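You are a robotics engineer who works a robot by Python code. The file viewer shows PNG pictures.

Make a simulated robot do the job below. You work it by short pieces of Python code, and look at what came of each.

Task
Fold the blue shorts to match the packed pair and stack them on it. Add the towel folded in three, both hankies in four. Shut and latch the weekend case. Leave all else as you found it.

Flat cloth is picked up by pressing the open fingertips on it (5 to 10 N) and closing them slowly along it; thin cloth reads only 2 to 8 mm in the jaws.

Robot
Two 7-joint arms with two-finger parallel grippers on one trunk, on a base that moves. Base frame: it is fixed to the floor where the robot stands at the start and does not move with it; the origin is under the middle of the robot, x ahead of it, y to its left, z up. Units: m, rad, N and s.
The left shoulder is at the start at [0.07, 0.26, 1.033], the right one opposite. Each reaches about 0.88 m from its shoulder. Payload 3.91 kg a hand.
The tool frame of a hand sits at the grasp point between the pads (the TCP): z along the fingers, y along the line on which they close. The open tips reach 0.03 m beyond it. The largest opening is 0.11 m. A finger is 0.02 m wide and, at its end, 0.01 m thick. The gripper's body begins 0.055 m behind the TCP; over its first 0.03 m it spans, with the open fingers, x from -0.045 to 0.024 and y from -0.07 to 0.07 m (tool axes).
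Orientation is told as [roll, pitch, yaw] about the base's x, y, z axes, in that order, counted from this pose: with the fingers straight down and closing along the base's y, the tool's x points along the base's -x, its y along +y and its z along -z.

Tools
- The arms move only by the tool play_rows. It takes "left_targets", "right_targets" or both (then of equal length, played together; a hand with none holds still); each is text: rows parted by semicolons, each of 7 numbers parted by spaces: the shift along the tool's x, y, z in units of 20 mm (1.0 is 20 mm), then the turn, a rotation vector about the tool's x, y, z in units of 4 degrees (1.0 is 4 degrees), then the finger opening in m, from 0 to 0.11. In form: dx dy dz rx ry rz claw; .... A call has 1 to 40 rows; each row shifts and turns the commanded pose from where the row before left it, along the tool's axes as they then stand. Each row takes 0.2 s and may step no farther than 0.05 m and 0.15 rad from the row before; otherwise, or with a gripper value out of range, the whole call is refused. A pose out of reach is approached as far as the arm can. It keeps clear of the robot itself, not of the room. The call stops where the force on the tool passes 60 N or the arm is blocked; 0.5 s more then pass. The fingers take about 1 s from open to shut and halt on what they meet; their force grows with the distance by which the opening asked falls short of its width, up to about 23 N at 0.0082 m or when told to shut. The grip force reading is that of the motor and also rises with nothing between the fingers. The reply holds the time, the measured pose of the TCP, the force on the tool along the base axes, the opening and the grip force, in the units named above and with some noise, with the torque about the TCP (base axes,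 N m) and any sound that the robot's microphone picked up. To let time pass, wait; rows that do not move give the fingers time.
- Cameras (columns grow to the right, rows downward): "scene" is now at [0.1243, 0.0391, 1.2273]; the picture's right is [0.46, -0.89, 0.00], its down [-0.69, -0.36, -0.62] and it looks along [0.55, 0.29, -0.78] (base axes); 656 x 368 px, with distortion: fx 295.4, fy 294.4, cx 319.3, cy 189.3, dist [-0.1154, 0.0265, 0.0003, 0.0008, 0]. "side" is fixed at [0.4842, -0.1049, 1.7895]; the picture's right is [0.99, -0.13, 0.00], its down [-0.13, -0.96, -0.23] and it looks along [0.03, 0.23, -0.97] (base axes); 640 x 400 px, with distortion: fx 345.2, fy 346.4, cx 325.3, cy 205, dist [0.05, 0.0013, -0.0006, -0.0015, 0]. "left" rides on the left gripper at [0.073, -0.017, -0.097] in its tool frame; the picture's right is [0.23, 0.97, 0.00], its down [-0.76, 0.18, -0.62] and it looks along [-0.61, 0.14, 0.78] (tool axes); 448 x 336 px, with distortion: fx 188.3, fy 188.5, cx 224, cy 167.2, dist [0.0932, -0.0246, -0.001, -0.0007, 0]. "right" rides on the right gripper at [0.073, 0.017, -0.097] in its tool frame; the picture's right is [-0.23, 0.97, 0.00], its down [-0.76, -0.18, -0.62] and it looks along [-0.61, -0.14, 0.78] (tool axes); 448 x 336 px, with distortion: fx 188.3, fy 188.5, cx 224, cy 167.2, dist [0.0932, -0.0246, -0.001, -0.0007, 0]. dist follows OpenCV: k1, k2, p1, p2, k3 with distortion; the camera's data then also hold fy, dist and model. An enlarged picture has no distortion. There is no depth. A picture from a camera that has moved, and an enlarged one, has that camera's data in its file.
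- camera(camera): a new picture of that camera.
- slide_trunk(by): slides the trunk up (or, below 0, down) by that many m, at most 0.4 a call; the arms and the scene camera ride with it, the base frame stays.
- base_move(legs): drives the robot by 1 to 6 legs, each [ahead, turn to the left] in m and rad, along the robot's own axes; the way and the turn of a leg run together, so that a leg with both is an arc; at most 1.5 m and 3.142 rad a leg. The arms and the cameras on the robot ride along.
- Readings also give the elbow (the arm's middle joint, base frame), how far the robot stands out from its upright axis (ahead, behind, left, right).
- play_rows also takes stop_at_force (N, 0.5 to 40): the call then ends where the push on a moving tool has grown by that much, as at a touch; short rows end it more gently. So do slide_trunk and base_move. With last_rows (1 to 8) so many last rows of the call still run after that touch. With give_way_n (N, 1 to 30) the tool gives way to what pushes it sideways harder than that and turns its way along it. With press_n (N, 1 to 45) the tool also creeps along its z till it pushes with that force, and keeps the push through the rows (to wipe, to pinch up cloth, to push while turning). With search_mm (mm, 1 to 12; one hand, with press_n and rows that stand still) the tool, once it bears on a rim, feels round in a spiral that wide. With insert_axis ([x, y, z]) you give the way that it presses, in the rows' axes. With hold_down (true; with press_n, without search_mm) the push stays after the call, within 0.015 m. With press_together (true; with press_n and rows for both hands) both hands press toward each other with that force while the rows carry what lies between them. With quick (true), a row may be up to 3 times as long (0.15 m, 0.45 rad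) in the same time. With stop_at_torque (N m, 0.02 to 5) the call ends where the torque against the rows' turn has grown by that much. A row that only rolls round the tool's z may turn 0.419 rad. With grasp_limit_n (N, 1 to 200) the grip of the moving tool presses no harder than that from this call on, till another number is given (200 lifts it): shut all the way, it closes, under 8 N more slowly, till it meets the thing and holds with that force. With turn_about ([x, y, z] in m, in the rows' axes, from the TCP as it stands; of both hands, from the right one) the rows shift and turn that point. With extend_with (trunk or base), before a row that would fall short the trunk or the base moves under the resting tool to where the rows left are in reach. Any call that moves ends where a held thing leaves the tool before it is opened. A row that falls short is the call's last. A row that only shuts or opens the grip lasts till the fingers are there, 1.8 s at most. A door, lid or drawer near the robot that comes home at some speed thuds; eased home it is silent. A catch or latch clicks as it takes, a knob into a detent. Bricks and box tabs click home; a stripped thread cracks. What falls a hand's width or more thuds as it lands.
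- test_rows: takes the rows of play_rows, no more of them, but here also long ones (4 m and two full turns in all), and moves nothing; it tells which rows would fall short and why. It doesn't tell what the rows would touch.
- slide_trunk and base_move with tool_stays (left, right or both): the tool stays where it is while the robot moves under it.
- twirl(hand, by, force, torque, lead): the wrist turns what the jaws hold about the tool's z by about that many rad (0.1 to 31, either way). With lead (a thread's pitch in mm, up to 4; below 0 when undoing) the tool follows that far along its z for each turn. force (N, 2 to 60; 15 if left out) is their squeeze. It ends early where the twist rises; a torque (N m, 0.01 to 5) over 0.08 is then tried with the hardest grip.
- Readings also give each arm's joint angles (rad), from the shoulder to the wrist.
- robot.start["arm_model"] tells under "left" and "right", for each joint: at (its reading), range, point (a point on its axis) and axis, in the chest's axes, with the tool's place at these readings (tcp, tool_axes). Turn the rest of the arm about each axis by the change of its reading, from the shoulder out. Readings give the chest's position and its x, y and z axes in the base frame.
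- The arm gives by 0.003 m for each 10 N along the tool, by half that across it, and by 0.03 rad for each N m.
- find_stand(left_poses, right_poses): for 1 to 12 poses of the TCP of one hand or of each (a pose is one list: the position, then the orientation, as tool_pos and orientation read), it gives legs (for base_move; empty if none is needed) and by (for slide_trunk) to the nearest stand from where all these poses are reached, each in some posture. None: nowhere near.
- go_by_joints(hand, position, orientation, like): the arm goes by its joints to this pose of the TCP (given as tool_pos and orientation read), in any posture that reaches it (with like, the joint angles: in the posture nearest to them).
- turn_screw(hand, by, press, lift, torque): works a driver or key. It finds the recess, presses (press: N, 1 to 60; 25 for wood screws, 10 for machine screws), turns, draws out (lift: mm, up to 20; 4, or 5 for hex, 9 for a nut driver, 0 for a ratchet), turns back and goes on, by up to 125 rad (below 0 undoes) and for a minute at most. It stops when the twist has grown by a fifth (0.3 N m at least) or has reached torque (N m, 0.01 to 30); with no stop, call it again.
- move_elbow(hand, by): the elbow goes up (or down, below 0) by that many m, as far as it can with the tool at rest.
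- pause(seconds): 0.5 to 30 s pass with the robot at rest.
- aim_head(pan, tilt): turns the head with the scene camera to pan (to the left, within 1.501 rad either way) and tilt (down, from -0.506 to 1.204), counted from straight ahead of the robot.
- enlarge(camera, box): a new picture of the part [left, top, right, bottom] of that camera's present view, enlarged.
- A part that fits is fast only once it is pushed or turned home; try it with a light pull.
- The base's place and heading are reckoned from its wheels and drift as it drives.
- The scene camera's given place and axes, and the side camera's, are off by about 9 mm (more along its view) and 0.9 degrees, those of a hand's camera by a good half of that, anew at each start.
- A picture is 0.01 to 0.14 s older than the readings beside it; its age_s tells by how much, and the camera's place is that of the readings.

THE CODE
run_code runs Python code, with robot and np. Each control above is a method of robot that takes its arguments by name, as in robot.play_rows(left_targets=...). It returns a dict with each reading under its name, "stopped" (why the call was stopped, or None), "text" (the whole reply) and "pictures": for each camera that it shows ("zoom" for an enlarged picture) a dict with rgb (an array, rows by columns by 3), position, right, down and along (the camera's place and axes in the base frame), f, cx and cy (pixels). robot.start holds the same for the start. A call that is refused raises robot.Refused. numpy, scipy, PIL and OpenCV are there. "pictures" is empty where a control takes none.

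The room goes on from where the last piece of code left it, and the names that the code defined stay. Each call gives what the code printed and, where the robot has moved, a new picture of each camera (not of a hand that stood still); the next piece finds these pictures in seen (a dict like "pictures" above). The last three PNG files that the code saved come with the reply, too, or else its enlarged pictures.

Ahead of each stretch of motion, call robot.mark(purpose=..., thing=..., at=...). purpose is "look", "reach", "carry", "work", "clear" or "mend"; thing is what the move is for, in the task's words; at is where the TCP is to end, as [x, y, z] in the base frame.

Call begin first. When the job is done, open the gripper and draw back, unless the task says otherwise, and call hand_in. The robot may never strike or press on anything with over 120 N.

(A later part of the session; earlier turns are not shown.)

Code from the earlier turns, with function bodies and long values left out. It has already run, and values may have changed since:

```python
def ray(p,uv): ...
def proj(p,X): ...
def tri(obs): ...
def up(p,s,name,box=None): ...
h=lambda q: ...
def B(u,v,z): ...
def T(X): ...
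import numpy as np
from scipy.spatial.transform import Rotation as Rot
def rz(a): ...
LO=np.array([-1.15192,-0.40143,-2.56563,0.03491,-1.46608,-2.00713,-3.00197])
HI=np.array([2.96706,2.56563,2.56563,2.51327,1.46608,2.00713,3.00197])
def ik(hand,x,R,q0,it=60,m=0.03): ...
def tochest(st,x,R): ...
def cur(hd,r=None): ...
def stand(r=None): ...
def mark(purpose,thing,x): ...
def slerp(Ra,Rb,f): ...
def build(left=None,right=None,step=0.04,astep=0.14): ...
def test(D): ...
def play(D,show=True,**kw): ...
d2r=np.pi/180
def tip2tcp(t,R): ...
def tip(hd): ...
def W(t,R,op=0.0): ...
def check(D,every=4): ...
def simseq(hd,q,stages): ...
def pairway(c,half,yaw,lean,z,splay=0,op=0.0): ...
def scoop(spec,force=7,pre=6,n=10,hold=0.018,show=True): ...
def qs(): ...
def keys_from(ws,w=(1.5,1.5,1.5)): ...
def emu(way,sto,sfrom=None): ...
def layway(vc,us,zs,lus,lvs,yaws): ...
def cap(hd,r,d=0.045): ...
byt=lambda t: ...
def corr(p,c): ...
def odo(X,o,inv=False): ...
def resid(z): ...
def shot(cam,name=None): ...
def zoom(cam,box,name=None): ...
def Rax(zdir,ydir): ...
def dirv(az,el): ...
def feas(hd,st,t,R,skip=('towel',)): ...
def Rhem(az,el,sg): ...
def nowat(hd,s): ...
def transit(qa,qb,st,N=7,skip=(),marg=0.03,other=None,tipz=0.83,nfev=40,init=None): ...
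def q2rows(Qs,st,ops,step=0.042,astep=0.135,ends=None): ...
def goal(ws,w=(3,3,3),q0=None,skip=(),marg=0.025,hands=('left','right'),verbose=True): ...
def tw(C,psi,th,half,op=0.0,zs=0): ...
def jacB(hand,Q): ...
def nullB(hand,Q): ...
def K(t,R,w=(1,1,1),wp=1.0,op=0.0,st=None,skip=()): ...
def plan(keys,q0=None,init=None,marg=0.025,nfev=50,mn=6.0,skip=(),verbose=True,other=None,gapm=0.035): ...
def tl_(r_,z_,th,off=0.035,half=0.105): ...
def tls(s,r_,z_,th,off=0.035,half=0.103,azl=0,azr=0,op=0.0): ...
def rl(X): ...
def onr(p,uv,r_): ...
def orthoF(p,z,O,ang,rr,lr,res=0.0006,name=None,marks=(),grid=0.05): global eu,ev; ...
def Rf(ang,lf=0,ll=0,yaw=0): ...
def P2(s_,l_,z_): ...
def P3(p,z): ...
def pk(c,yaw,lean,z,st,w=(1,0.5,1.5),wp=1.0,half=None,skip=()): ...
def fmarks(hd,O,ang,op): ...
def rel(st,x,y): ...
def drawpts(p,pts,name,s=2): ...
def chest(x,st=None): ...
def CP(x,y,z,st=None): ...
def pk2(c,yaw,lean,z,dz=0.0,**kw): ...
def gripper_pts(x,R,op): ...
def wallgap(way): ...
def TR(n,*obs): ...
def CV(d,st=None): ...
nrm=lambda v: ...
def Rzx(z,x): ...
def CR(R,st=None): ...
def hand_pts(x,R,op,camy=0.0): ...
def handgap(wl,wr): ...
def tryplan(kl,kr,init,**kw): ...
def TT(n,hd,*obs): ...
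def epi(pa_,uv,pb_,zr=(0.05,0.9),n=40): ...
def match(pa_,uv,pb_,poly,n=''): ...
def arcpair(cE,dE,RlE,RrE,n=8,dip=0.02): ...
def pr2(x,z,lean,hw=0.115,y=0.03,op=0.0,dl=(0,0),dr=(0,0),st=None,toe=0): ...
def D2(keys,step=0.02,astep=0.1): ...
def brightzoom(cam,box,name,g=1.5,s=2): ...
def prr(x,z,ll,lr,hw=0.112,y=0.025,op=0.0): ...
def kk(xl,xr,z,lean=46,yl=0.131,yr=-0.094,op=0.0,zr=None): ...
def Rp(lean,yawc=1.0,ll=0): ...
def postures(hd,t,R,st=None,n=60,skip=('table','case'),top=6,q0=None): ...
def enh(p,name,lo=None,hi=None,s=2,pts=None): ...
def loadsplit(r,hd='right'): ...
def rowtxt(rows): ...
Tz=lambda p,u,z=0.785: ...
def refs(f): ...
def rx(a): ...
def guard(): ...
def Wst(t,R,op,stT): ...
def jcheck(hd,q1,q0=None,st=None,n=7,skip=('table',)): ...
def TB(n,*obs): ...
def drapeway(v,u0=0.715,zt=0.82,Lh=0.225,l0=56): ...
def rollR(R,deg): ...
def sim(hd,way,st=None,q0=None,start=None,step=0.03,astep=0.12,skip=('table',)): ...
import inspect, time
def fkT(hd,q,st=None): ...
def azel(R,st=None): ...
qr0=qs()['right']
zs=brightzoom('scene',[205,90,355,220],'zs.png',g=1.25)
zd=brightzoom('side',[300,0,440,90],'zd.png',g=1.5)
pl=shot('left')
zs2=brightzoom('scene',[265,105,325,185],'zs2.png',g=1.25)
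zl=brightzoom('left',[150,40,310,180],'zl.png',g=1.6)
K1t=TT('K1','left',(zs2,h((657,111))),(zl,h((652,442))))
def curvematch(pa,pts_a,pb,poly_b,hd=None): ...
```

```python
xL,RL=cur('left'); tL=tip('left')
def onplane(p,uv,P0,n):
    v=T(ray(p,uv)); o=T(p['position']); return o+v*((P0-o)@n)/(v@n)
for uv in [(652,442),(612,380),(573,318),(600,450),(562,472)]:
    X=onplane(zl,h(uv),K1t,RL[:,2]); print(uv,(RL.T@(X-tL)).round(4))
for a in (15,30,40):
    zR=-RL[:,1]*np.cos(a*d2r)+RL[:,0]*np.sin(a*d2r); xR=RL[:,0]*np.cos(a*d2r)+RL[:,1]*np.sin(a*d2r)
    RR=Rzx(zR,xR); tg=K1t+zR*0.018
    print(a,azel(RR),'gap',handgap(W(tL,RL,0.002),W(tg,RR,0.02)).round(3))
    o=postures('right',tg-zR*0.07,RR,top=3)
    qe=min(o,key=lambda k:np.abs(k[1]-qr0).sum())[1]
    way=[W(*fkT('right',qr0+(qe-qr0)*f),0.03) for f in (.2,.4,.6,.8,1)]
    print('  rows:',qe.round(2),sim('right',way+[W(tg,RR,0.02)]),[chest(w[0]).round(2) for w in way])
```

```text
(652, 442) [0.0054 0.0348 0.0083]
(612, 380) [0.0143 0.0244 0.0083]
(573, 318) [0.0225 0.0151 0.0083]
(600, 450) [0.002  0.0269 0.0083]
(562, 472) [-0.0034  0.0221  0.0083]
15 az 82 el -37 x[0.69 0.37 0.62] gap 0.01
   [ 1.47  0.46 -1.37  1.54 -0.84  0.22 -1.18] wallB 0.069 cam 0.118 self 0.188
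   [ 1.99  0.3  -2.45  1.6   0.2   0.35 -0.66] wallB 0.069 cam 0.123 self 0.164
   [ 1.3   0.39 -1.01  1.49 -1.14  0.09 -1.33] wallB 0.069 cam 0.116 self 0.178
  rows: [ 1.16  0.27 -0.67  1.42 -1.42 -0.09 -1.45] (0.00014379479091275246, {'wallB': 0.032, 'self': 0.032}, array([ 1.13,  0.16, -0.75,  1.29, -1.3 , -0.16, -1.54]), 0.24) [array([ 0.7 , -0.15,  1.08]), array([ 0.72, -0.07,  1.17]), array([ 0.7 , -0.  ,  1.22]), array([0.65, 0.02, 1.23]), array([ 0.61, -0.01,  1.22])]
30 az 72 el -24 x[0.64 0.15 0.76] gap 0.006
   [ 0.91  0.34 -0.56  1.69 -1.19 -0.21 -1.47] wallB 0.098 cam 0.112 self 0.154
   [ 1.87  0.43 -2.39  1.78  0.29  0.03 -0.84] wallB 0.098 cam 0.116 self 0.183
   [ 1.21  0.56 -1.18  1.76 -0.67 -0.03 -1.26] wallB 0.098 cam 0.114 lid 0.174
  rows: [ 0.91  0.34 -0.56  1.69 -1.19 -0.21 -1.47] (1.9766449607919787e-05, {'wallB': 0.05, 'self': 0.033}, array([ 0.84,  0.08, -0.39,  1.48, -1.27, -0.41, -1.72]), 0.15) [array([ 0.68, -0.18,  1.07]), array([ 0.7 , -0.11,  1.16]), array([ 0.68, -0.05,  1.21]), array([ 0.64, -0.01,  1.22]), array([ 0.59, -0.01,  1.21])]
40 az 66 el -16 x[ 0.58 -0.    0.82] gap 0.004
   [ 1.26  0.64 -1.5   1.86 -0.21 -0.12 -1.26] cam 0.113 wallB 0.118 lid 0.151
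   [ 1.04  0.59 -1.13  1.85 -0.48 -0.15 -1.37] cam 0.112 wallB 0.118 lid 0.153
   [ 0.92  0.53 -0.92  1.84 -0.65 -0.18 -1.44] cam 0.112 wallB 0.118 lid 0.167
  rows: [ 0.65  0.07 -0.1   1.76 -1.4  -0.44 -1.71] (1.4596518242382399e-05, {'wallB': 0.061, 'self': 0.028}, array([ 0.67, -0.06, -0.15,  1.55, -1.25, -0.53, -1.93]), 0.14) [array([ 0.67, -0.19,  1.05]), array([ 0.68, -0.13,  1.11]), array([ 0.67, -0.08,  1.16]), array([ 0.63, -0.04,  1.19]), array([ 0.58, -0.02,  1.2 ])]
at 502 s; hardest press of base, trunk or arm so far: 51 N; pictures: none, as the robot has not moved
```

```python
a=30
zR=-RL[:,1]*np.cos(a*d2r)+RL[:,0]*np.sin(a*d2r); xR=RL[:,0]*np.cos(a*d2r)+RL[:,1]*np.sin(a*d2r)
RR=Rzx(zR,xR); pre=K1t-zR*0.04
xr,Rr=cur('right'); tr=tip('right')
for bul in (0,0.02,0.04):
  for lag in (1.0,1.3,0.8):
    way=[]
    for f in (.25,.5,.75,1):
        way.append(W(tr+(pre-tr)*f+np.sin(np.pi*f)*(CV([0.3,-0.3,1])*bul),slerp(Rr,RR,f**lag),0.03))
    print(bul,lag,sim('right',way+[W(K1t+zR*0.018,RR,0.02)]))
```

```text
0 1.0 (0.00011340041254033412, {'self': -0.012}, array([ 0.83,  0.06, -0.36,  1.47, -1.29, -0.43, -1.73]), 0.29)
0 1.3 (0.00013220194410372053, {'self': -0.018}, array([ 0.83,  0.06, -0.36,  1.47, -1.29, -0.43, -1.73]), 0.37)
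0 0.8 (7.039065795372049e-05, {'self': -0.008}, array([ 0.83,  0.06, -0.36,  1.47, -1.29, -0.43, -1.73]), 0.28)
0.02 1.0 (0.0001999837216133334, {'self': -0.013}, array([ 0.83,  0.06, -0.36,  1.47, -1.29, -0.43, -1.73]), 0.37)
0.02 1.3 (0.00019810322789407794, {'self': -0.014}, array([ 0.83,  0.06, -0.36,  1.47, -1.29, -0.43, -1.73]), 0.43)
0.02 0.8 (0.0001181936533222246, {'self': -0.009}, array([ 0.83,  0.06, -0.36,  1.47, -1.29, -0.43, -1.73]), 0.32)
0.04 1.0 (0.00016965203246335043, {'self': -0.008}, array([ 0.83,  0.06, -0.36,  1.47, -1.29, -0.43, -1.73]), 0.42)
0.04 1.3 (0.011732380313799159, {'self': -0.012}, array([ 0.83,  0.06, -0.36,  1.47, -1.29, -0.43, -1.73]), 0.63)
0.04 0.8 (0.0001983428435379622, {'self': -0.006}, array([ 0.83,  0.06, -0.36,  1.47, -1.29, -0.43, -1.73]), 0.38)
at 502 s; hardest press of base, trunk or arm so far: 51 N; pictures: none, as the robot has not moved
```

```python
st=stand()
qe,e=ik('right',*tochest(st,tip2tcp(pre,RR),RR),np.array([0.95,0.5,-0.85,1.72,-0.9,-0.15,-1.4]),m=0.05); print(qe.round(2),e)
fs=(.2,.4,.6,.8,1)
way=[]
for f in fs:
    t_,R_=fkT('right',qr0+(qe-qr0)*f); t_=t_-CV([1,0,0])*0.02*np.sin(np.pi*f)
    way.append(W(t_,R_,0.03))
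print(sim('right',way),[handgap(W(tL,RL,0.002),w).round(3) for w in way],[chest(w[0]+0.03*w[1][:,2]).round(3) for w in way])
D=build(right=way,step=0.035,astep=0.135); ok=check(D)
```

```text
[ 1.03  0.44 -0.85  1.7  -0.93 -0.13 -1.39] 1.4083676965360836e-05
(1.9120305143047535e-05, {'self': 0.034}, array([ 0.83,  0.15, -0.3 ,  1.62, -1.42, -0.37, -1.58]), 0.14) [np.float64(0.172), np.float64(0.12), np.float64(0.073), np.float64(0.048), np.float64(0.052)] [array([ 0.704, -0.163,  1.074]), array([ 0.713, -0.083,  1.172]), array([ 0.686, -0.01 ,  1.223]), array([0.644, 0.03 , 1.223]), array([0.603, 0.021, 1.192])]
17 every row is in reach
r 0 [0.97  0.004 1.002] e0.000 [ 0.27 -0.06 -0.1   1.73  0.14 -1.15 -2.05] elb [ 0.55 -0.13  1.03] self 0.035 wallB 0.096
r 4 [0.998 0.075 1.11 ] e0.000 [ 0.37 -0.08 -0.1   1.77 -0.12 -0.96 -2.08] elb [ 0.58 -0.11  1.04] self 0.036 wallB 0.075
r 8 [0.978 0.149 1.194] e0.000 [ 0.48 -0.08 -0.09  1.78 -0.55 -0.81 -1.98] elb [ 0.62 -0.1   1.06] self 0.050 wallB 0.075
r 12 [0.924 0.203 1.228] e0.000 [ 0.64  0.   -0.14  1.72 -1.06 -0.61 -1.78] elb [ 0.68 -0.12  1.1 ] self 0.084 wallB 0.089
r 16 [0.88  0.194 1.204] e0.000 [ 0.83  0.15 -0.3   1.62 -1.42 -0.37 -1.58] elb [ 0.74 -0.16  1.15] wallB 0.097 cam 0.110
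gap 0.068
at 502 s; hardest press of base, trunk or arm so far: 51 N; pictures: scene, side
```

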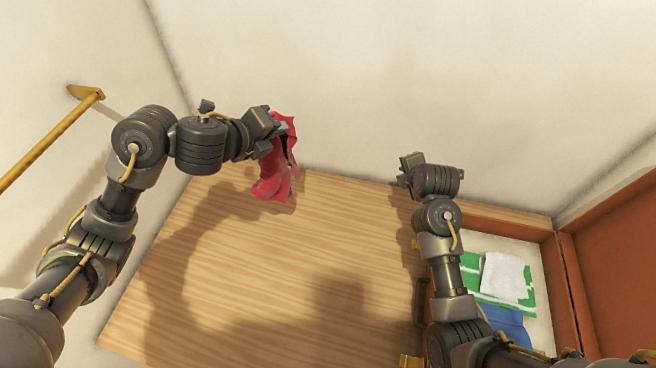

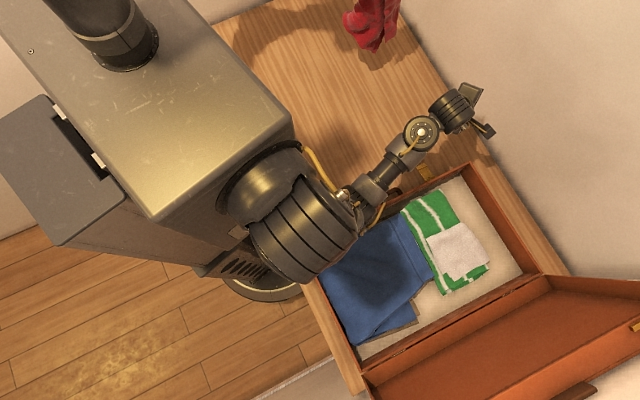

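```python
pts=[(0.695,-0.18,1.06),(0.70,-0.115,1.145),(0.675,-0.06,1.19),(0.638,-0.015,1.20)]
way2=[W(CP(*p),w[1],0.03) for p,w in zip(pts,way)]+[way[-1]]
s_=sim('right',way2); print(s_)
if s_[1].get('self',1)>0.025:
    D=build(right=way2,step=0.035,astep=0.135); print(test(D))
    mark('reach','red hanky',way2[-1][0]); r=play(D)
    time.sleep(1.0)
    zr=brightzoom('right',[130,30,330,190],'zr.png',g=1.5); zs=brightzoom('scene',[255,85,335,150],'zs.png',g=1.25); zl=brightzoom('left',[150,40,350,200],'zl.png',g=1.5)
```

```text
(1.848043040774331e-05, {'self': 0.032}, array([ 0.83,  0.15, -0.3 ,  1.62, -1.42, -0.37, -1.58]), 0.11)
every row is in reach
t 506.4 stopped: None stand [0.302 0.051 0.249 1.383]
  l [0.8432 0.2871 1.1682] lean [ 58. -29.] yaw-160 open 0.0019 grip 23.1 F [-0.3 -0.5 -0.6] q [ 0.72  0.39 -0.51  2.06 -1.24 -0.92 -0.55] cam 0.068
  r [0.8793 0.1938 1.2044] lean [ 9. 66.] yaw-110 open 0.0302 grip 0.1 F [ 0.4  1.  -0.1] q [ 0.86  0.24 -0.43  1.65 -1.29 -0.3  -1.54] wallB 0.098
   > right joints allow a turn about the tool's z of: [4.538, -1.571]
   > hardest press of base, trunk or arm so far: 51 N
at 506 s; hardest press of base, trunk or arm so far: 51 N; pictures: scene, right, side, zr.png, zs.png, zl.png
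```

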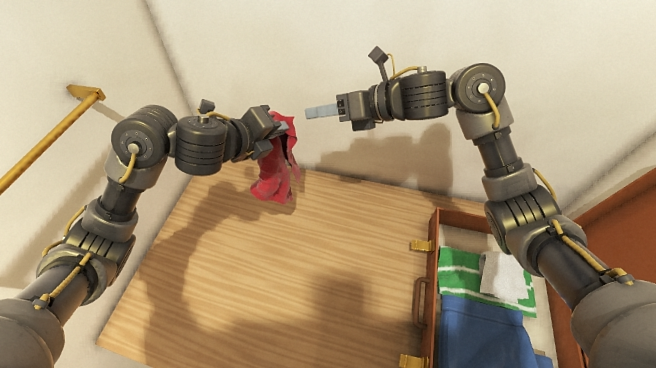

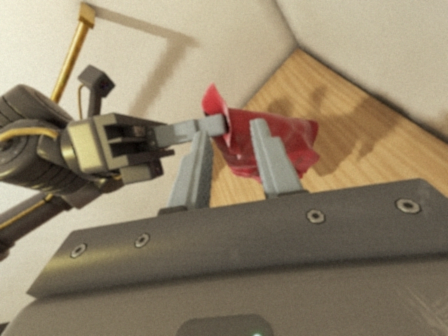

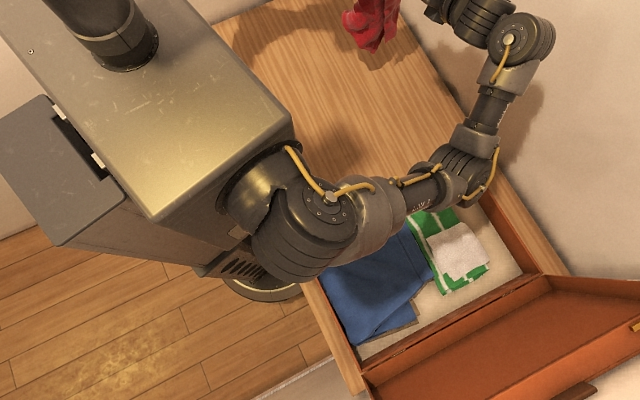

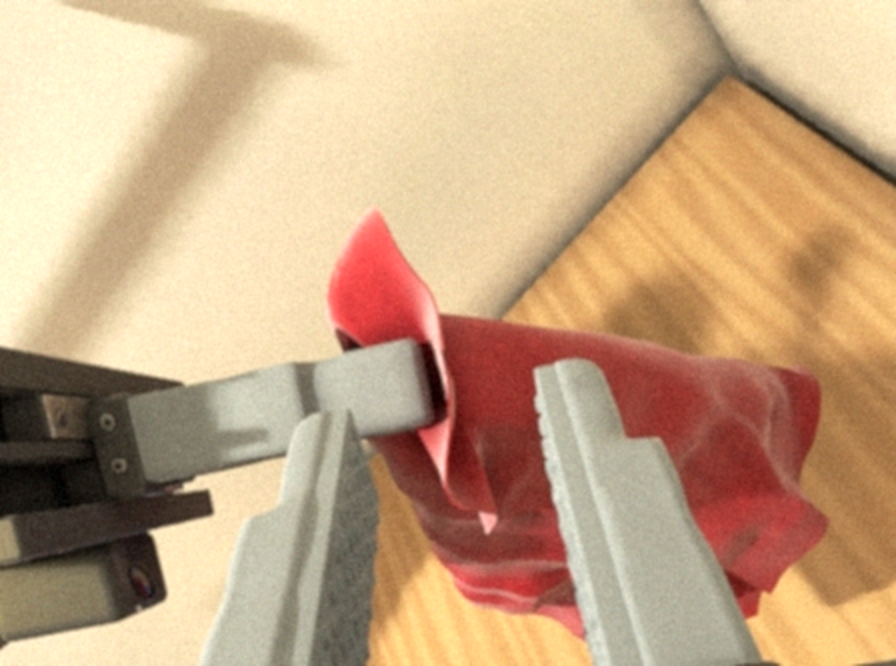

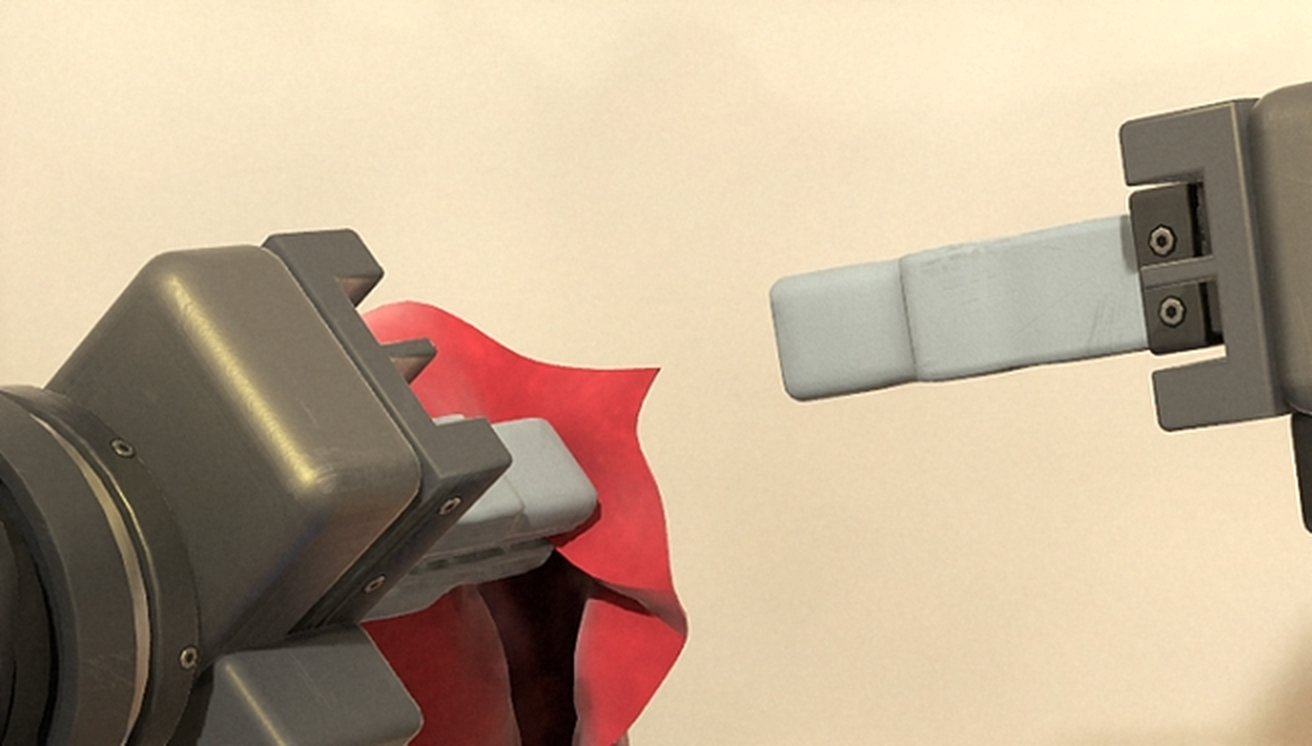

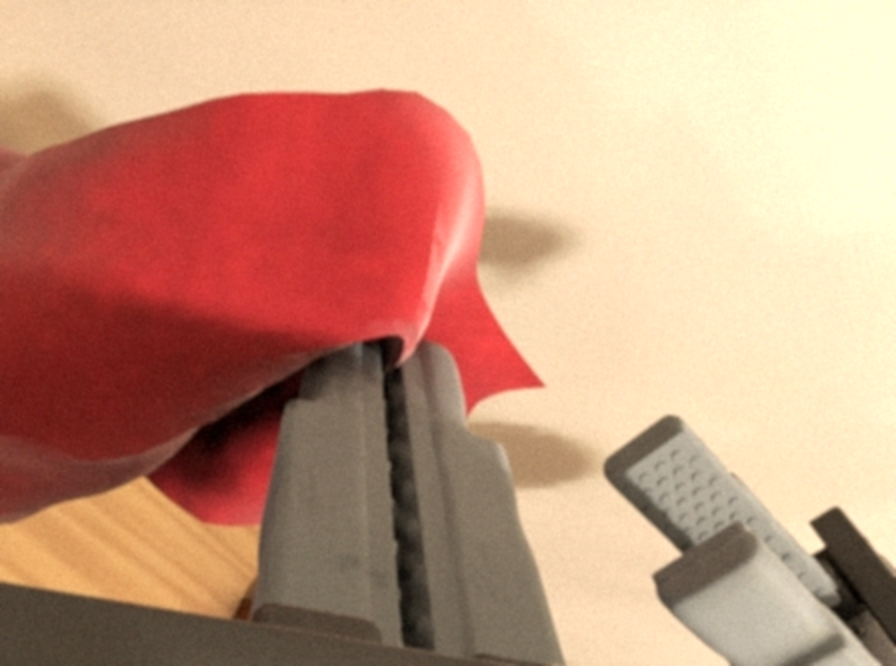

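```python
K1n=TT('K1','right',(zs,h((660,368))),(zl,h((544,385))))
print(np.array(proj(zr,B(*K1n)))*2)
xR_,RRm=cur('right')
for uv in [(439,315),(443,350),(452,410),(445,485)]:
    v=RRm.T@T(ray(zr,h(uv))); o=RRm.T@(T(zr['position'])-tip('right')); s=(0.042-o[2])/v[2]; print(uv,(o+s*v).round(4))
print('left tip in right tool',(RRm.T@(tip('left')-tip('right'))).round(4))
print(np.array(proj(zr,B(*(tip('left')+cur('left')[1][:,1]*0.011))))*2)
```

```text
K1 tool [-0.0001  0.0003  0.0402] chest [0.615 0.056 1.175] [0.0016 0.0016]
[440.1787 338.8396]
(439, 315) [0.0046 0.001  0.042 ]
(443, 350) [-0.0034  0.0002  0.042 ]
(452, 410) [-0.0184 -0.0009  0.042 ]
(445, 485) [-0.0385 -0.0069  0.042 ]
left tip in right tool [-0.0204 -0.0082  0.0674]
[418.3812 372.6918]
at 506 s; hardest press of base, trunk or arm so far: 51 N; pictures: none, as the robot has not moved
```

```python
tg=K1n+RRm[:,2]*0.0185+RRm[:,0]*0.001
way=[W(tg-RRm[:,2]*0.025,RRm,0.02),W(tg,RRm,0.018)]
D=build(right=way,step=0.015); D['right'].append((D['right'][-1][0],D['right'][-1][1],0.0))
mark('reach','red hanky',way[-1][0]); r=play(D,stop_at_force=6)
zr=brightzoom('right',[130,30,330,190],'zr.png',g=1.5); zs=brightzoom('scene',[255,85,335,150],'zs.png',g=1.25)
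```

```text
t 509.7 stopped: None stand [0.302 0.052 0.249 1.383]
  l [0.8434 0.2873 1.1681] lean [ 58. -30.] yaw-160 open 0.0019 grip 22.6 F [-0.1 -0.5 -0.6] q [ 0.72  0.39 -0.51  2.06 -1.23 -0.92 -0.55] cam 0.068
  r [0.8844 0.2475 1.1808] lean [ 9. 66.] yaw-110 open 0.0018 grip 23.1 F [-0.1  0.7  0.2] q [ 0.88  0.15 -0.53  1.5  -1.16 -0.33 -1.66] wallB 0.092
   > right joints allow a turn about the tool's z of: [4.712, -2.269]
   > hardest press of base, trunk or arm so far: 51 N
at 510 s; hardest press of base, trunk or arm so far: 51 N; pictures: scene, right, side, zr.png, zs.png
```

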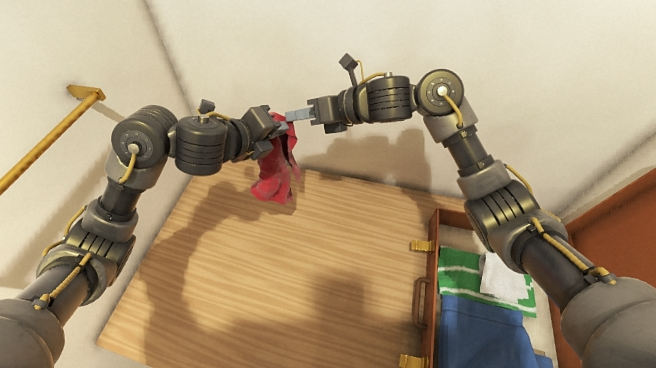

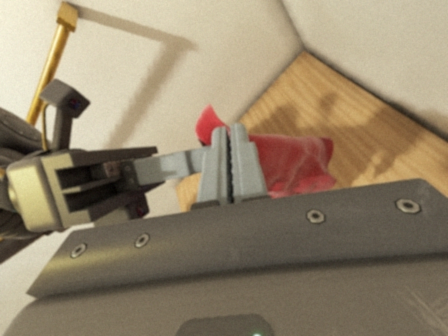

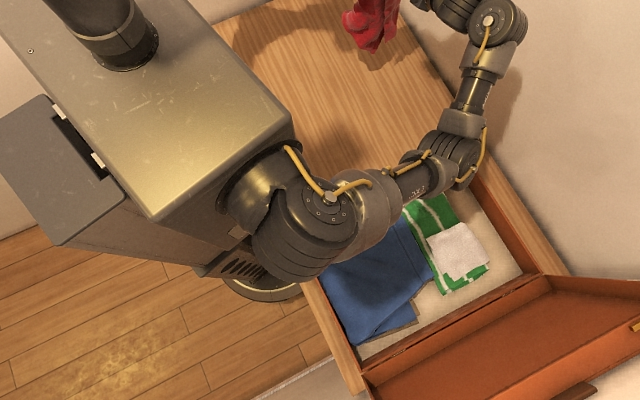

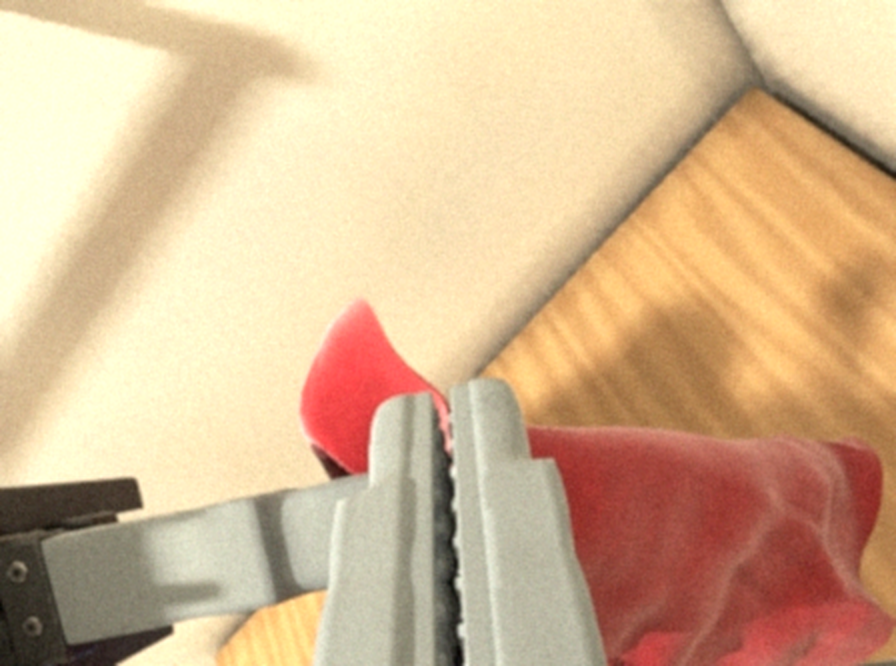

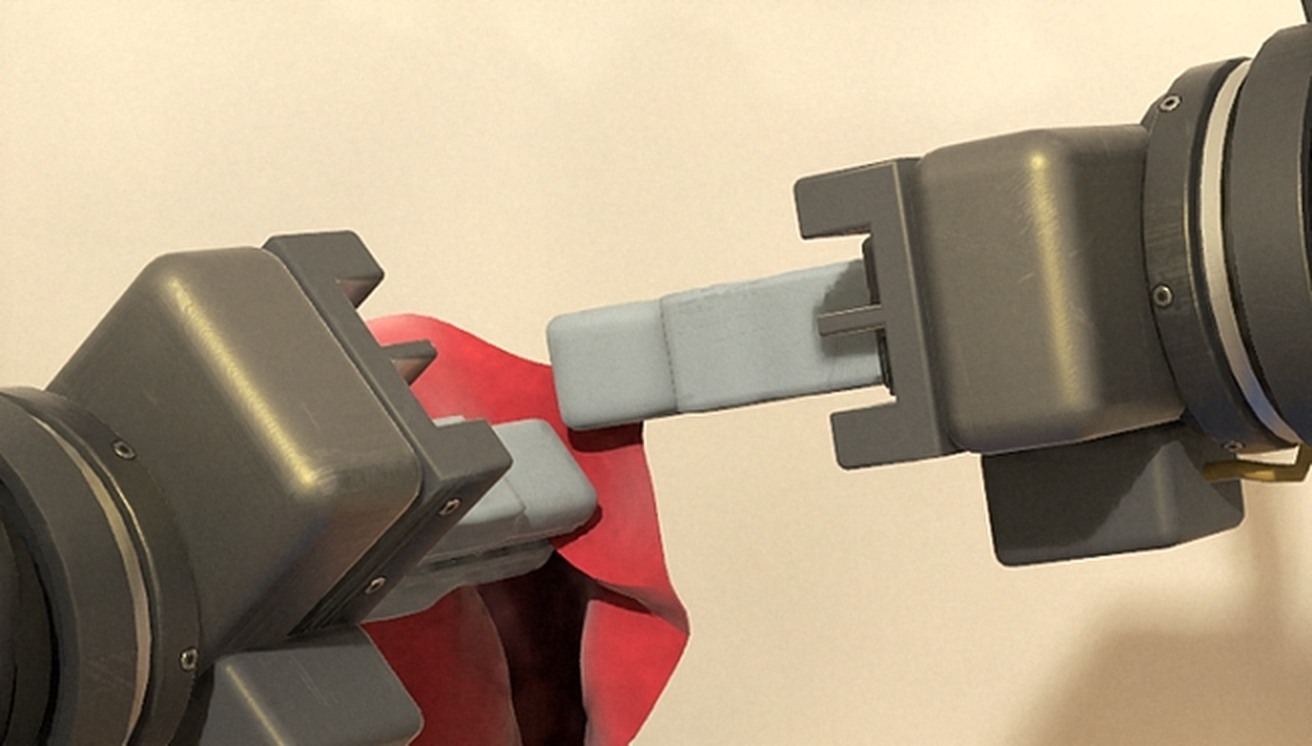

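```python
xL,RL=cur('left'); tL=tip('left'); tR=tip('right'); RRm=cur('right')[1]
ql0=qs()['left']; qr0=qs()['right']
Rr_end=CR(Rzx(dirv(25,-22),[0,0,1])); tr_end=CP(0.61,0.01,1.225)
wr=[W(tR+(tr_end-tR)*f,slerp(RRm,Rr_end,f)) for f in (.33,.66,1)]
print('right',sim('right',wr))
Rl_end=CR(Rzx(dirv(-42,-12),[0,0,-1])); tl_end=CP(0.505,0.115,1.01)
o=postures('left',tl_end,Rl_end,top=5)
tb=tL-RL[:,2]*0.045-RL[:,1]*0.005
wl0=[W(tb,RL,0.02)]
e,d,qb,j=sim('left',wl0); print(e,d,qb)
for k in o[:6]:
    qe=k[1]
    if np.abs(qe-qb).max()>2.2: continue
    way=wl0+[W(*fkT('left',qb+(qe-qb)*f),0.03) for f in (.25,.5,.75,1)]
    print(qe.round(2),sim('left',way),[chest(w[0]+0.03*w[1][:,2]).round(2) for w in way])
```

```text
right (3.203676992462923e-05, {}, array([ 0.88,  0.17, -0.7 ,  2.04, -1.15, -1.3 , -1.44]), 0.11)
   [ 0.07  0.63 -0.66  2.   -0.11 -0.25  0.55] cam 0.108 wallL 0.111 rail 0.136
   [-0.05  0.45 -0.34  1.99 -0.4  -0.26  0.46] cam 0.106 self 0.137 rail 0.166
   [-0.1   0.23 -0.06  1.98 -0.7  -0.3   0.37] self 0.098 cam 0.104 rail 0.193
   [ 0.19  0.73 -0.9   2.    0.08 -0.25  0.61] wallL 0.078 rail 0.100 cam 0.108
   [-0.09  0.03  0.18  1.97 -0.99 -0.36  0.29] self 0.060 cam 0.102 wallL 0.210
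1.374177679896406e-05 {'rail': 0.056, 'cam': 0.068} [ 0.78  0.48 -0.52  2.22 -1.42 -0.87 -0.26]
[ 0.07  0.63 -0.66  2.   -0.11 -0.25  0.55] (1.374177679896406e-05, {'rail': 0.056, 'cam': 0.068}, array([-0.1 ,  0.21, -0.04,  1.98, -0.73, -0.3 ,  0.36]), 0.15) [array([0.57, 0.11, 1.17]), array([0.54, 0.07, 1.12]), array([0.52, 0.06, 1.08]), array([0.52, 0.07, 1.05]), array([0.5 , 0.12, 1.01])]
[-0.05  0.45 -0.34  1.99 -0.4  -0.26  0.46] (1.374177679896406e-05, {'rail': 0.056, 'cam': 0.068}, array([-0.1 ,  0.21, -0.04,  1.98, -0.73, -0.3 ,  0.36]), 0.15) [array([0.57, 0.11, 1.17]), array([0.54, 0.07, 1.12]), array([0.52, 0.06, 1.08]), array([0.51, 0.07, 1.05]), array([0.5 , 0.11, 1.01])]
[-0.1   0.23 -0.06  1.98 -0.7  -0.3   0.37] (1.374177679896406e-05, {'rail': 0.056, 'cam': 0.068}, array([-0.1 ,  0.21, -0.04,  1.98, -0.74, -0.31,  0.36]), 0.15) [array([0.57, 0.11, 1.17]), array([0.54, 0.07, 1.13]), array([0.53, 0.06, 1.09]), array([0.52, 0.07, 1.06]), array([0.5 , 0.12, 1.01])]
[ 0.19  0.73 -0.9   2.    0.08 -0.25  0.61] (1.374177679896406e-05, {'rail': 0.056, 'cam': 0.068}, array([-0.1 ,  0.21, -0.04,  1.98, -0.73, -0.3 ,  0.36]), 0.15) [array([0.57, 0.11, 1.17]), array([0.54, 0.07, 1.12]), array([0.52, 0.06, 1.08]), array([0.52, 0.07, 1.05]), array([0.5 , 0.12, 1.01])]
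[-0.09  0.03  0.18  1.97 -0.99 -0.36  0.29] (1.374177679896406e-05, {'rail': 0.056, 'cam': 0.068}, array([-0.1 ,  0.21, -0.03,  1.98, -0.74, -0.31,  0.36]), 0.15) [array([0.57, 0.11, 1.17]), array([0.55, 0.07, 1.14]), array([0.54, 0.06, 1.11]), array([0.53, 0.07, 1.07]), array([0.5 , 0.12, 1.01])]
[ 0.32  0.79 -1.11  2.    0.23 -0.25  0.65] (1.374177679896406e-05, {'rail': 0.056, 'cam': 0.068}, array([-0.1 ,  0.21, -0.04,  1.98, -0.73, -0.3 ,  0.36]), 0.15) [array([0.57, 0.11, 1.17]), array([0.54, 0.07, 1.12]), array([0.52, 0.05, 1.08]), array([0.52, 0.07, 1.05]), array([0.5 , 0.11, 1.01])]
at 510 s; hardest press of base, trunk or arm so far: 51 N; pictures: none, as the robot has not moved
```

```python
wl=[W(tL-RL[:,1]*0.003,RL,0.013),W(tL-RL[:,1]*0.005-RL[:,2]*0.004,RL,0.0135),W(tb,RL,0.016)]
wr_=[W(tR,RRm)]*3
for f,p in zip((.33,.66,1),((0.545,0.115,1.13),(0.52,0.115,1.07),(0.505,0.115,1.01))):
    wl.append(W(CP(*p),slerp(RL,Rl_end,f),0.03))
wr_=wr_+wr
print(sim('left',wl),[handgap(a_,b_).round(3) for a_,b_ in zip(wl,wr_)])
D=build(left=wl,right=wr_,step=0.03,astep=0.13); ok=check(D)
```

```text
(5.210238566872454e-05, {'rail': 0.056, 'cam': 0.069}, array([-0.1 ,  0.22, -0.04,  1.98, -0.73, -0.3 ,  0.36]), 0.15) [np.float64(0.005), np.float64(0.005), np.float64(0.044), np.float64(0.077), np.float64(0.141), np.float64(0.187)]
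22 every row is in reach
l 0 [0.843 0.289 1.166] e0.000 [ 0.71  0.39 -0.5   2.06 -1.22 -0.92 -0.57] elb [0.52 0.51 1.13] cam 0.069 rail 0.092
l 4 [0.801 0.304 1.18 ] e0.000 [ 0.73  0.48 -0.49  2.23 -1.37 -0.85 -0.22] elb [0.51 0.54 1.15] rail 0.060 cam 0.071
l 8 [0.783 0.309 1.151] e0.000 [ 0.52  0.5  -0.35  2.23 -1.19 -0.75 -0.07] elb [0.45 0.53 1.1 ] cam 0.078 rail 0.080
l 12 [0.766 0.308 1.112] e0.000 [ 0.28  0.45 -0.22  2.19 -1.   -0.64  0.02] elb [0.39 0.5  1.06] cam 0.085 rail 0.104
l 16 [0.751 0.305 1.069] e0.000 [ 0.07  0.36 -0.13  2.12 -0.85 -0.5   0.13] elb [0.33 0.46 1.03] cam 0.094 self 0.122
l 20 [0.74  0.302 1.027] e0.000 [-0.07  0.24 -0.06  2.01 -0.75 -0.34  0.31] elb [0.29 0.41 1.01] self 0.100 cam 0.102
l 21 [0.737 0.301 1.016] e0.000 [-0.1   0.22 -0.04  1.98 -0.73 -0.3   0.36] elb [0.28 0.4  1.01] self 0.095 cam 0.104
r 0 [0.884 0.248 1.181] e0.000 [ 0.88  0.15 -0.53  1.5  -1.16 -0.33 -1.66] elb [ 0.74 -0.15  1.16] wallB 0.093 cam 0.112
r 4 [0.884 0.244 1.184] e0.000 [ 0.87  0.16 -0.54  1.55 -1.15 -0.38 -1.64] elb [ 0.74 -0.15  1.16] wallB 0.098 cam 0.110
r 8 [0.88  0.232 1.197] e0.000 [ 0.85  0.18 -0.56  1.72 -1.12 -0.59 -1.57] elb [ 0.74 -0.16  1.16] cam 0.105 wallB 0.123
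r 12 [0.876 0.22  1.21 ] e0.000 [ 0.85  0.19 -0.59  1.85 -1.11 -0.8  -1.52] elb [ 0.74 -0.16  1.16] cam 0.097 self 0.128
r 16 [0.873 0.208 1.222] e0.000 [ 0.86  0.19 -0.64  1.96 -1.12 -1.01 -1.48] elb [ 0.74 -0.16  1.16] cam 0.087 self 0.128
r 20 [0.87  0.197 1.233] e0.000 [ 0.87  0.17 -0.68  2.03 -1.14 -1.24 -1.45] elb [ 0.74 -0.15  1.16] cam 0.075 self 0.126
r 21 [0.869 0.194 1.236] e0.000 [ 0.87  0.16 -0.7   2.04 -1.15 -1.3  -1.44] elb [ 0.74 -0.15  1.16] cam 0.072 self 0.126
gap 0.037
at 510 s; hardest press of base, trunk or arm so far: 51 N; pictures: scene, side
```

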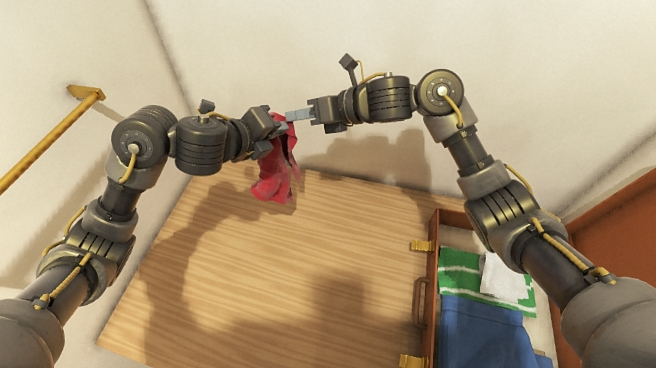

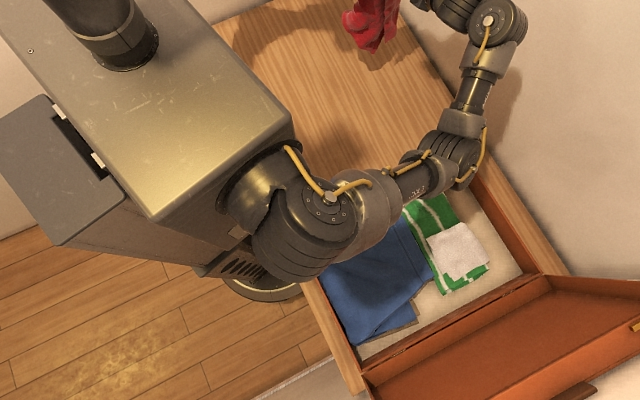

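```python
D['left'].insert(0,(xL,RL,0.012)); D['right'].insert(0,(cur('right')[0],RRm,0.0))
mark('reach','red hanky',wl[-1][0]); r=play(D)
time.sleep(2.5)
zs=brightzoom('scene',[255,85,385,230],'zs.png',g=1.25); zd=brightzoom('side',[330,0,470,90],'zd.png',g=1.4); pl=shot('left'); up(pl,2,'zl.png')
```

```text
t 515.1 stopped: None stand [0.302 0.052 0.249 1.383]
  l [0.7378 0.3015 1.0152] lean [ 77. -66.] yaw-28 open 0.0296 grip 0.0 F [-0.3 -0.3 -0.6] q [-0.06  0.42 -0.31  1.99 -0.44 -0.26  0.44] cam 0.106
  r [0.8696 0.1938 1.2369] lean [63. 58.] yaw-140 open 0.0018 grip 23.0 F [ 0.4  0.6 -0.1] q [ 0.88  0.17 -0.7   2.04 -1.14 -1.29 -1.44] cam 0.073
   > left joints allow a turn about the tool's z of: [3.491, -2.618]
   > right joints allow a turn about the tool's z of: [4.189, -2.793]
   > hardest press of base, trunk or arm so far: 51 N
at 518 s; hardest press of base, trunk or arm so far: 51 N; pictures: scene, right, left, side, zs.png, zd.png, zl.png
```

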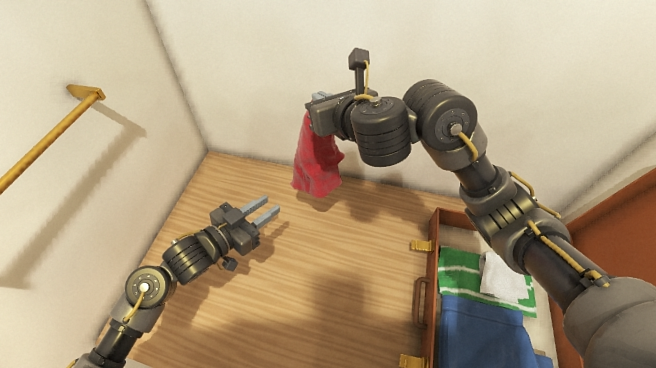

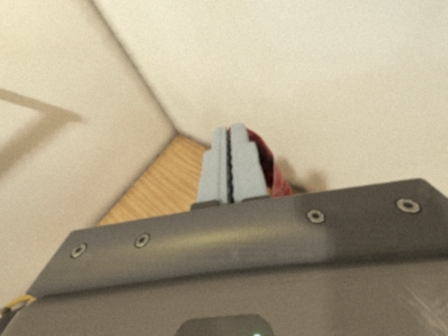

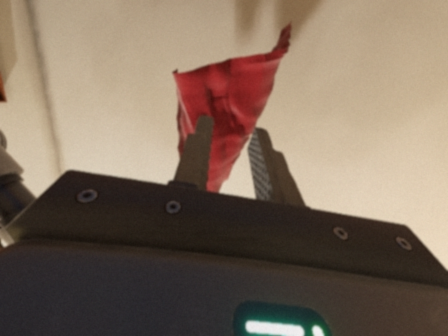

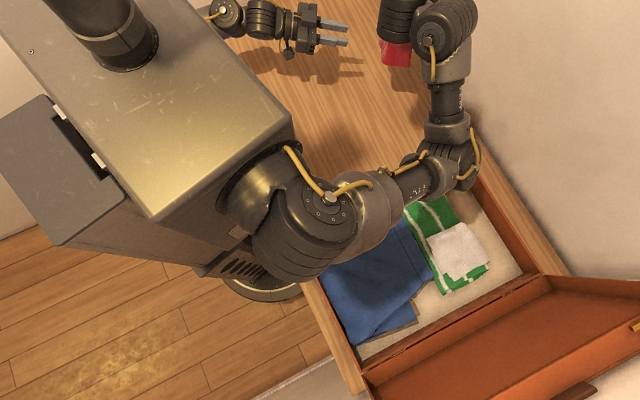

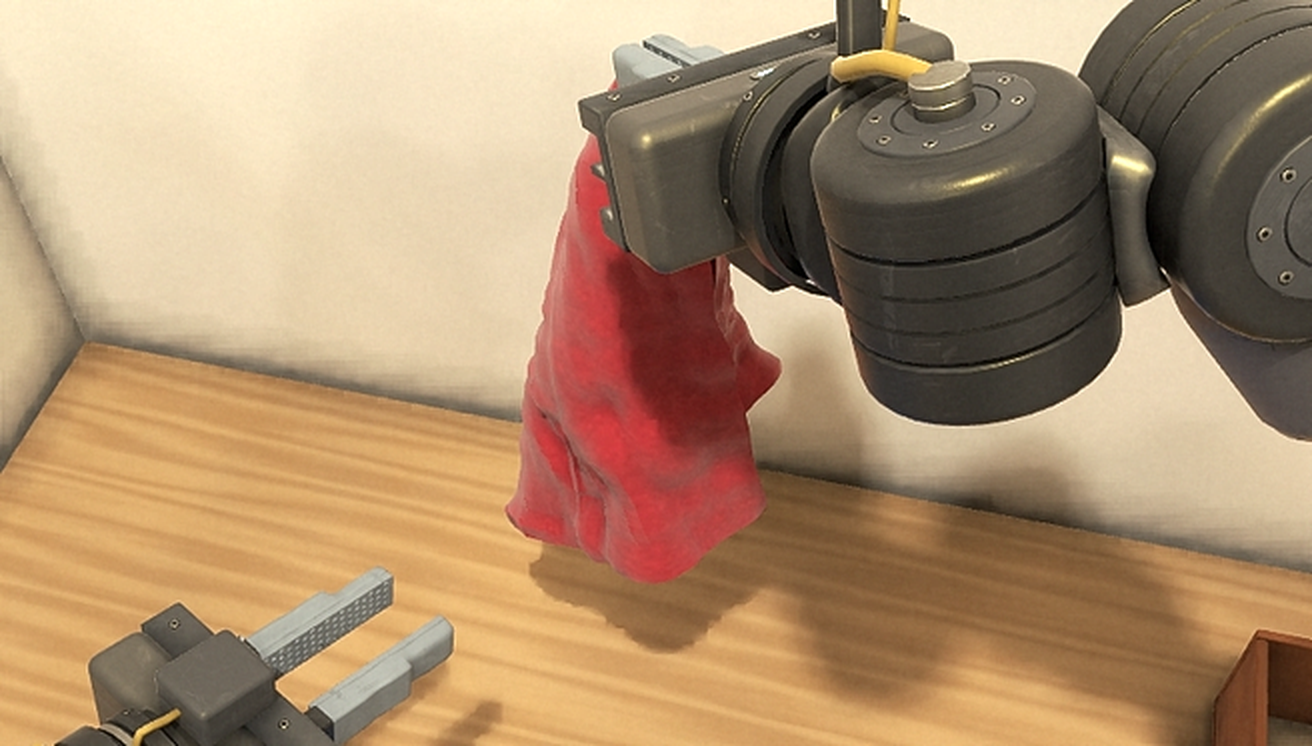

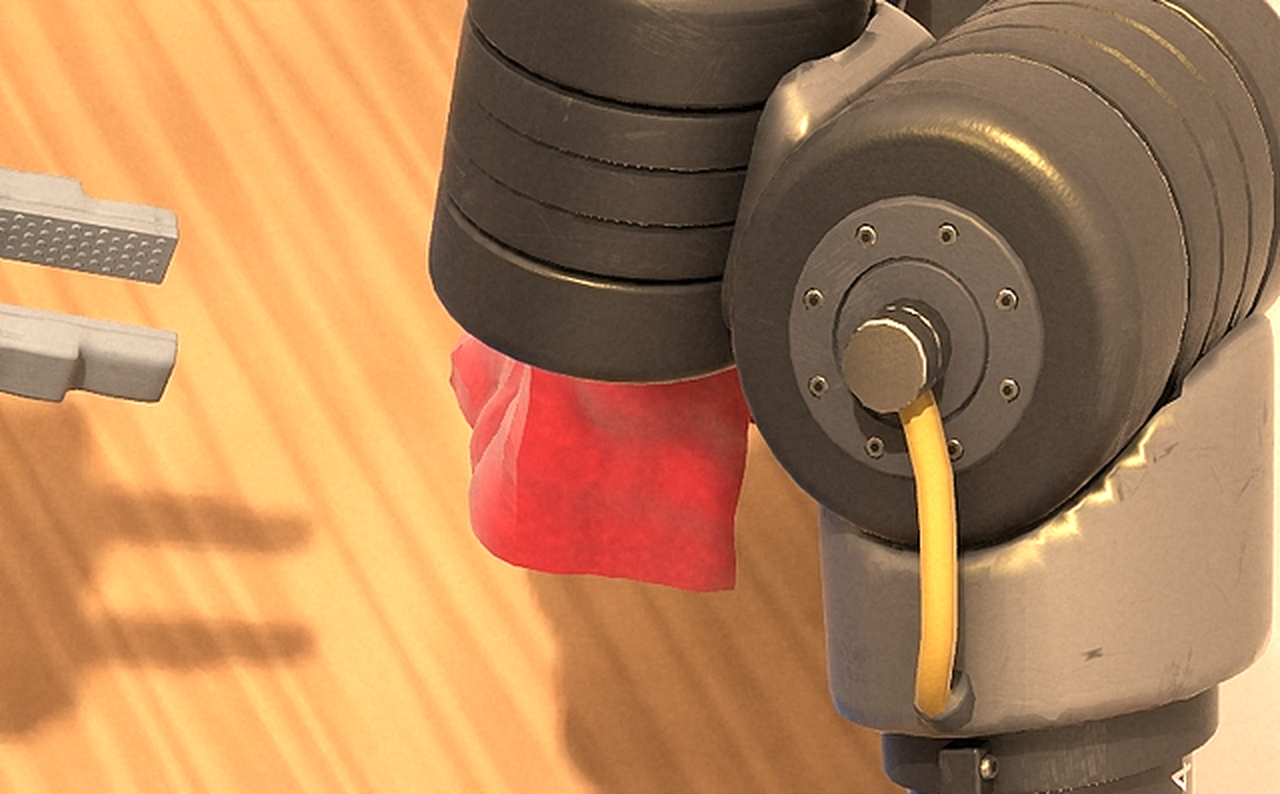

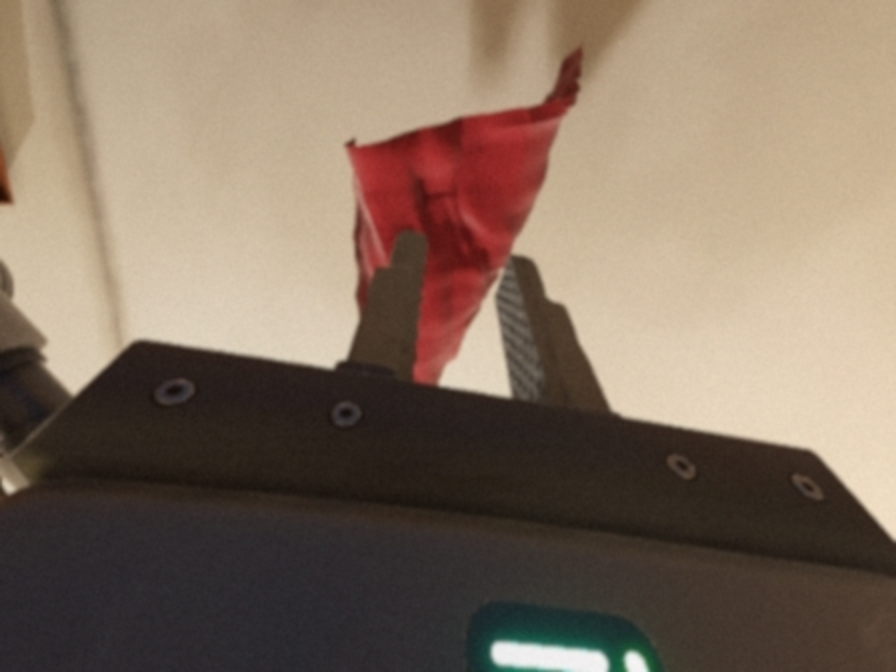

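```python
K2c=TR('K2',(zs,h((765,510))),(zd,h((735,590))),(pl,h((352,141))))
Kf=TR('fold',(zs,h((650,583))),(zd,h((490,555))))
print(chest(tip('right')))
tR=tip('right'); RRm=cur('right')[1]; qr0=qs()['right']
for az,el,p in [(10,-45,(0.62,0.0,1.19)),(15,-40,(0.62,0.0,1.19)),(0,-45,(0.63,-0.01,1.18)),(20,-45,(0.62,0.01,1.18))]:
    Rr_end=CR(Rzx(dirv(az,el),dirv(az-90,0))); tr_end=CP(*p)
    wr=[W(tR+(tr_end-tR)*f,slerp(RRm,Rr_end,f)) for f in (.33,.66,1)]
    print(az,el,p,sim('right',wr))
```

```text
K2 [ 0.58  -0.05   0.983] [0.0015 0.0032 0.0017]
fold [0.54  0.008 0.973] [0.0031 0.0031]
[0.61   0.0098 1.2258]
10 -45 (0.62, 0.0, 1.19) (8.101278719204925e-05, {'self': 0.049, 'cam': 0.006}, array([ 0.67, -0.31, -0.27,  1.84, -0.8 , -1.87, -0.68]), 0.09)
15 -40 (0.62, 0.0, 1.19) (0.00019233067289564534, {'self': 0.044, 'cam': 0.016}, array([ 0.62, -0.28, -0.26,  1.9 , -0.82, -1.75, -0.74]), 0.08)
0 -45 (0.63, -0.01, 1.18) (3.642486259719174e-05, {'cam': 0.001}, array([ 0.75, -0.14, -0.55,  1.79, -0.49, -1.87, -0.55]), 0.05)
20 -45 (0.62, 0.01, 1.18) (0.00015934117933504258, {'self': 0.038, 'cam': 0.025}, array([ 0.61, -0.35, -0.2 ,  1.85, -0.68, -1.78, -1.  ]), 0.14)
at 518 s; hardest press of base, trunk or arm so far: 51 N; pictures: none, as the robot has not moved
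```

```python
def twist(R):
    Rc=rz(-stand()[2])@R; d=nrm(Rc[:,2]-Rc[:,0]); ax=np.cross(d,[0,0,-1]); an=np.arccos(-d[2])
    y=Rot.from_rotvec(nrm(ax)*an).apply(Rc[:,1]); return np.degrees(np.arctan2(y[1],y[0]))
tw0=twist(RRm); print(tw0)
out=[]
for p in [(0.64,0.0,1.18),(0.66,-0.05,1.18),(0.68,0.03,1.18)]:
  for az in (-25,-10,5):
    for el in (-25,-40):
      for ph in (90,115):
        Rm=CR(Rzx(dirv(az,el),[0,0,1])); Rr_end=rollR(Rm,ph); tr_end=CP(*p)
        R_a=CR(Rzx(dirv(25,-22),[0,0,1]))
        wr=[W(tR+(tr_end-tR)*f,rollR(CR(Rzx(dirv(25+(az-25)*f,-22+(el+22)*f),[0,0,1])),ph*f)) for f in (.33,.66,1)]
        s=sim('right',wr)
        tw=(twist(Rr_end)-tw0+180)%360-180
        if s[0]<0.002 and min(list(s[1].values())+[1])>0.015: print(p,az,el,ph,'tw %.0f'%tw,azel(Rr_end)[-20:],s[1:])
print(LO,HI)
```

```text
-64.63476998088395
(0.64, 0.0, 1.18) 5 -25 90 tw -81 x[ 0.09 -1.    0.  ] ({'cam': 0.018}, array([ 1.04,  0.23, -1.26,  1.89, -0.09, -1.57, -0.24]), 0.11)
(0.64, 0.0, 1.18) 5 -25 115 tw -105 x[-0.1  -0.92 -0.38] ({'cam': 0.02}, array([ 1.06,  0.23, -1.34,  1.89,  0.12, -1.57,  0.05]), 0.11)
(0.66, -0.05, 1.18) 5 -25 90 tw -81 x[ 0.09 -1.    0.  ] ({'cam': 0.026}, array([ 0.96,  0.32, -1.15,  1.92, -0.04, -1.48, -0.4 ]), 0.1)
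(0.66, -0.05, 1.18) 5 -25 115 tw -105 x[-0.1  -0.92 -0.38] ({'cam': 0.025}, array([ 0.97,  0.32, -1.2 ,  1.92,  0.18, -1.48, -0.13]), 0.1)
(0.68, 0.03, 1.18) 5 -25 90 tw -81 x[ 0.09 -1.    0.  ] ({'cam': 0.029}, array([ 1.06,  0.13, -1.28,  1.69,  0.14, -1.46, -0.47]), 0.13)
(0.68, 0.03, 1.18) 5 -25 115 tw -105 x[-0.1  -0.92 -0.38] ({'cam': 0.027}, array([ 1.04,  0.12, -1.31,  1.68,  0.36, -1.46, -0.22]), 0.13)
(0.68, 0.03, 1.18) 5 -40 90 tw -89 x[ 0.09 -1.    0.  ] ({'cam': 0.017}, array([ 0.88, -0.1 , -0.67,  1.59, -0.51, -1.62, -0.44]), 0.08)
[-1.1519 -0.4014 -2.5656  0.0349 -1.4661 -2.0071 -3.002 ] [2.9671 2.5656 2.5656 2.5133 1.4661 2.0071 3.002 ]
at 518 s; hardest press of base, trunk or arm so far: 51 N; pictures: none, as the robot has not moved
```

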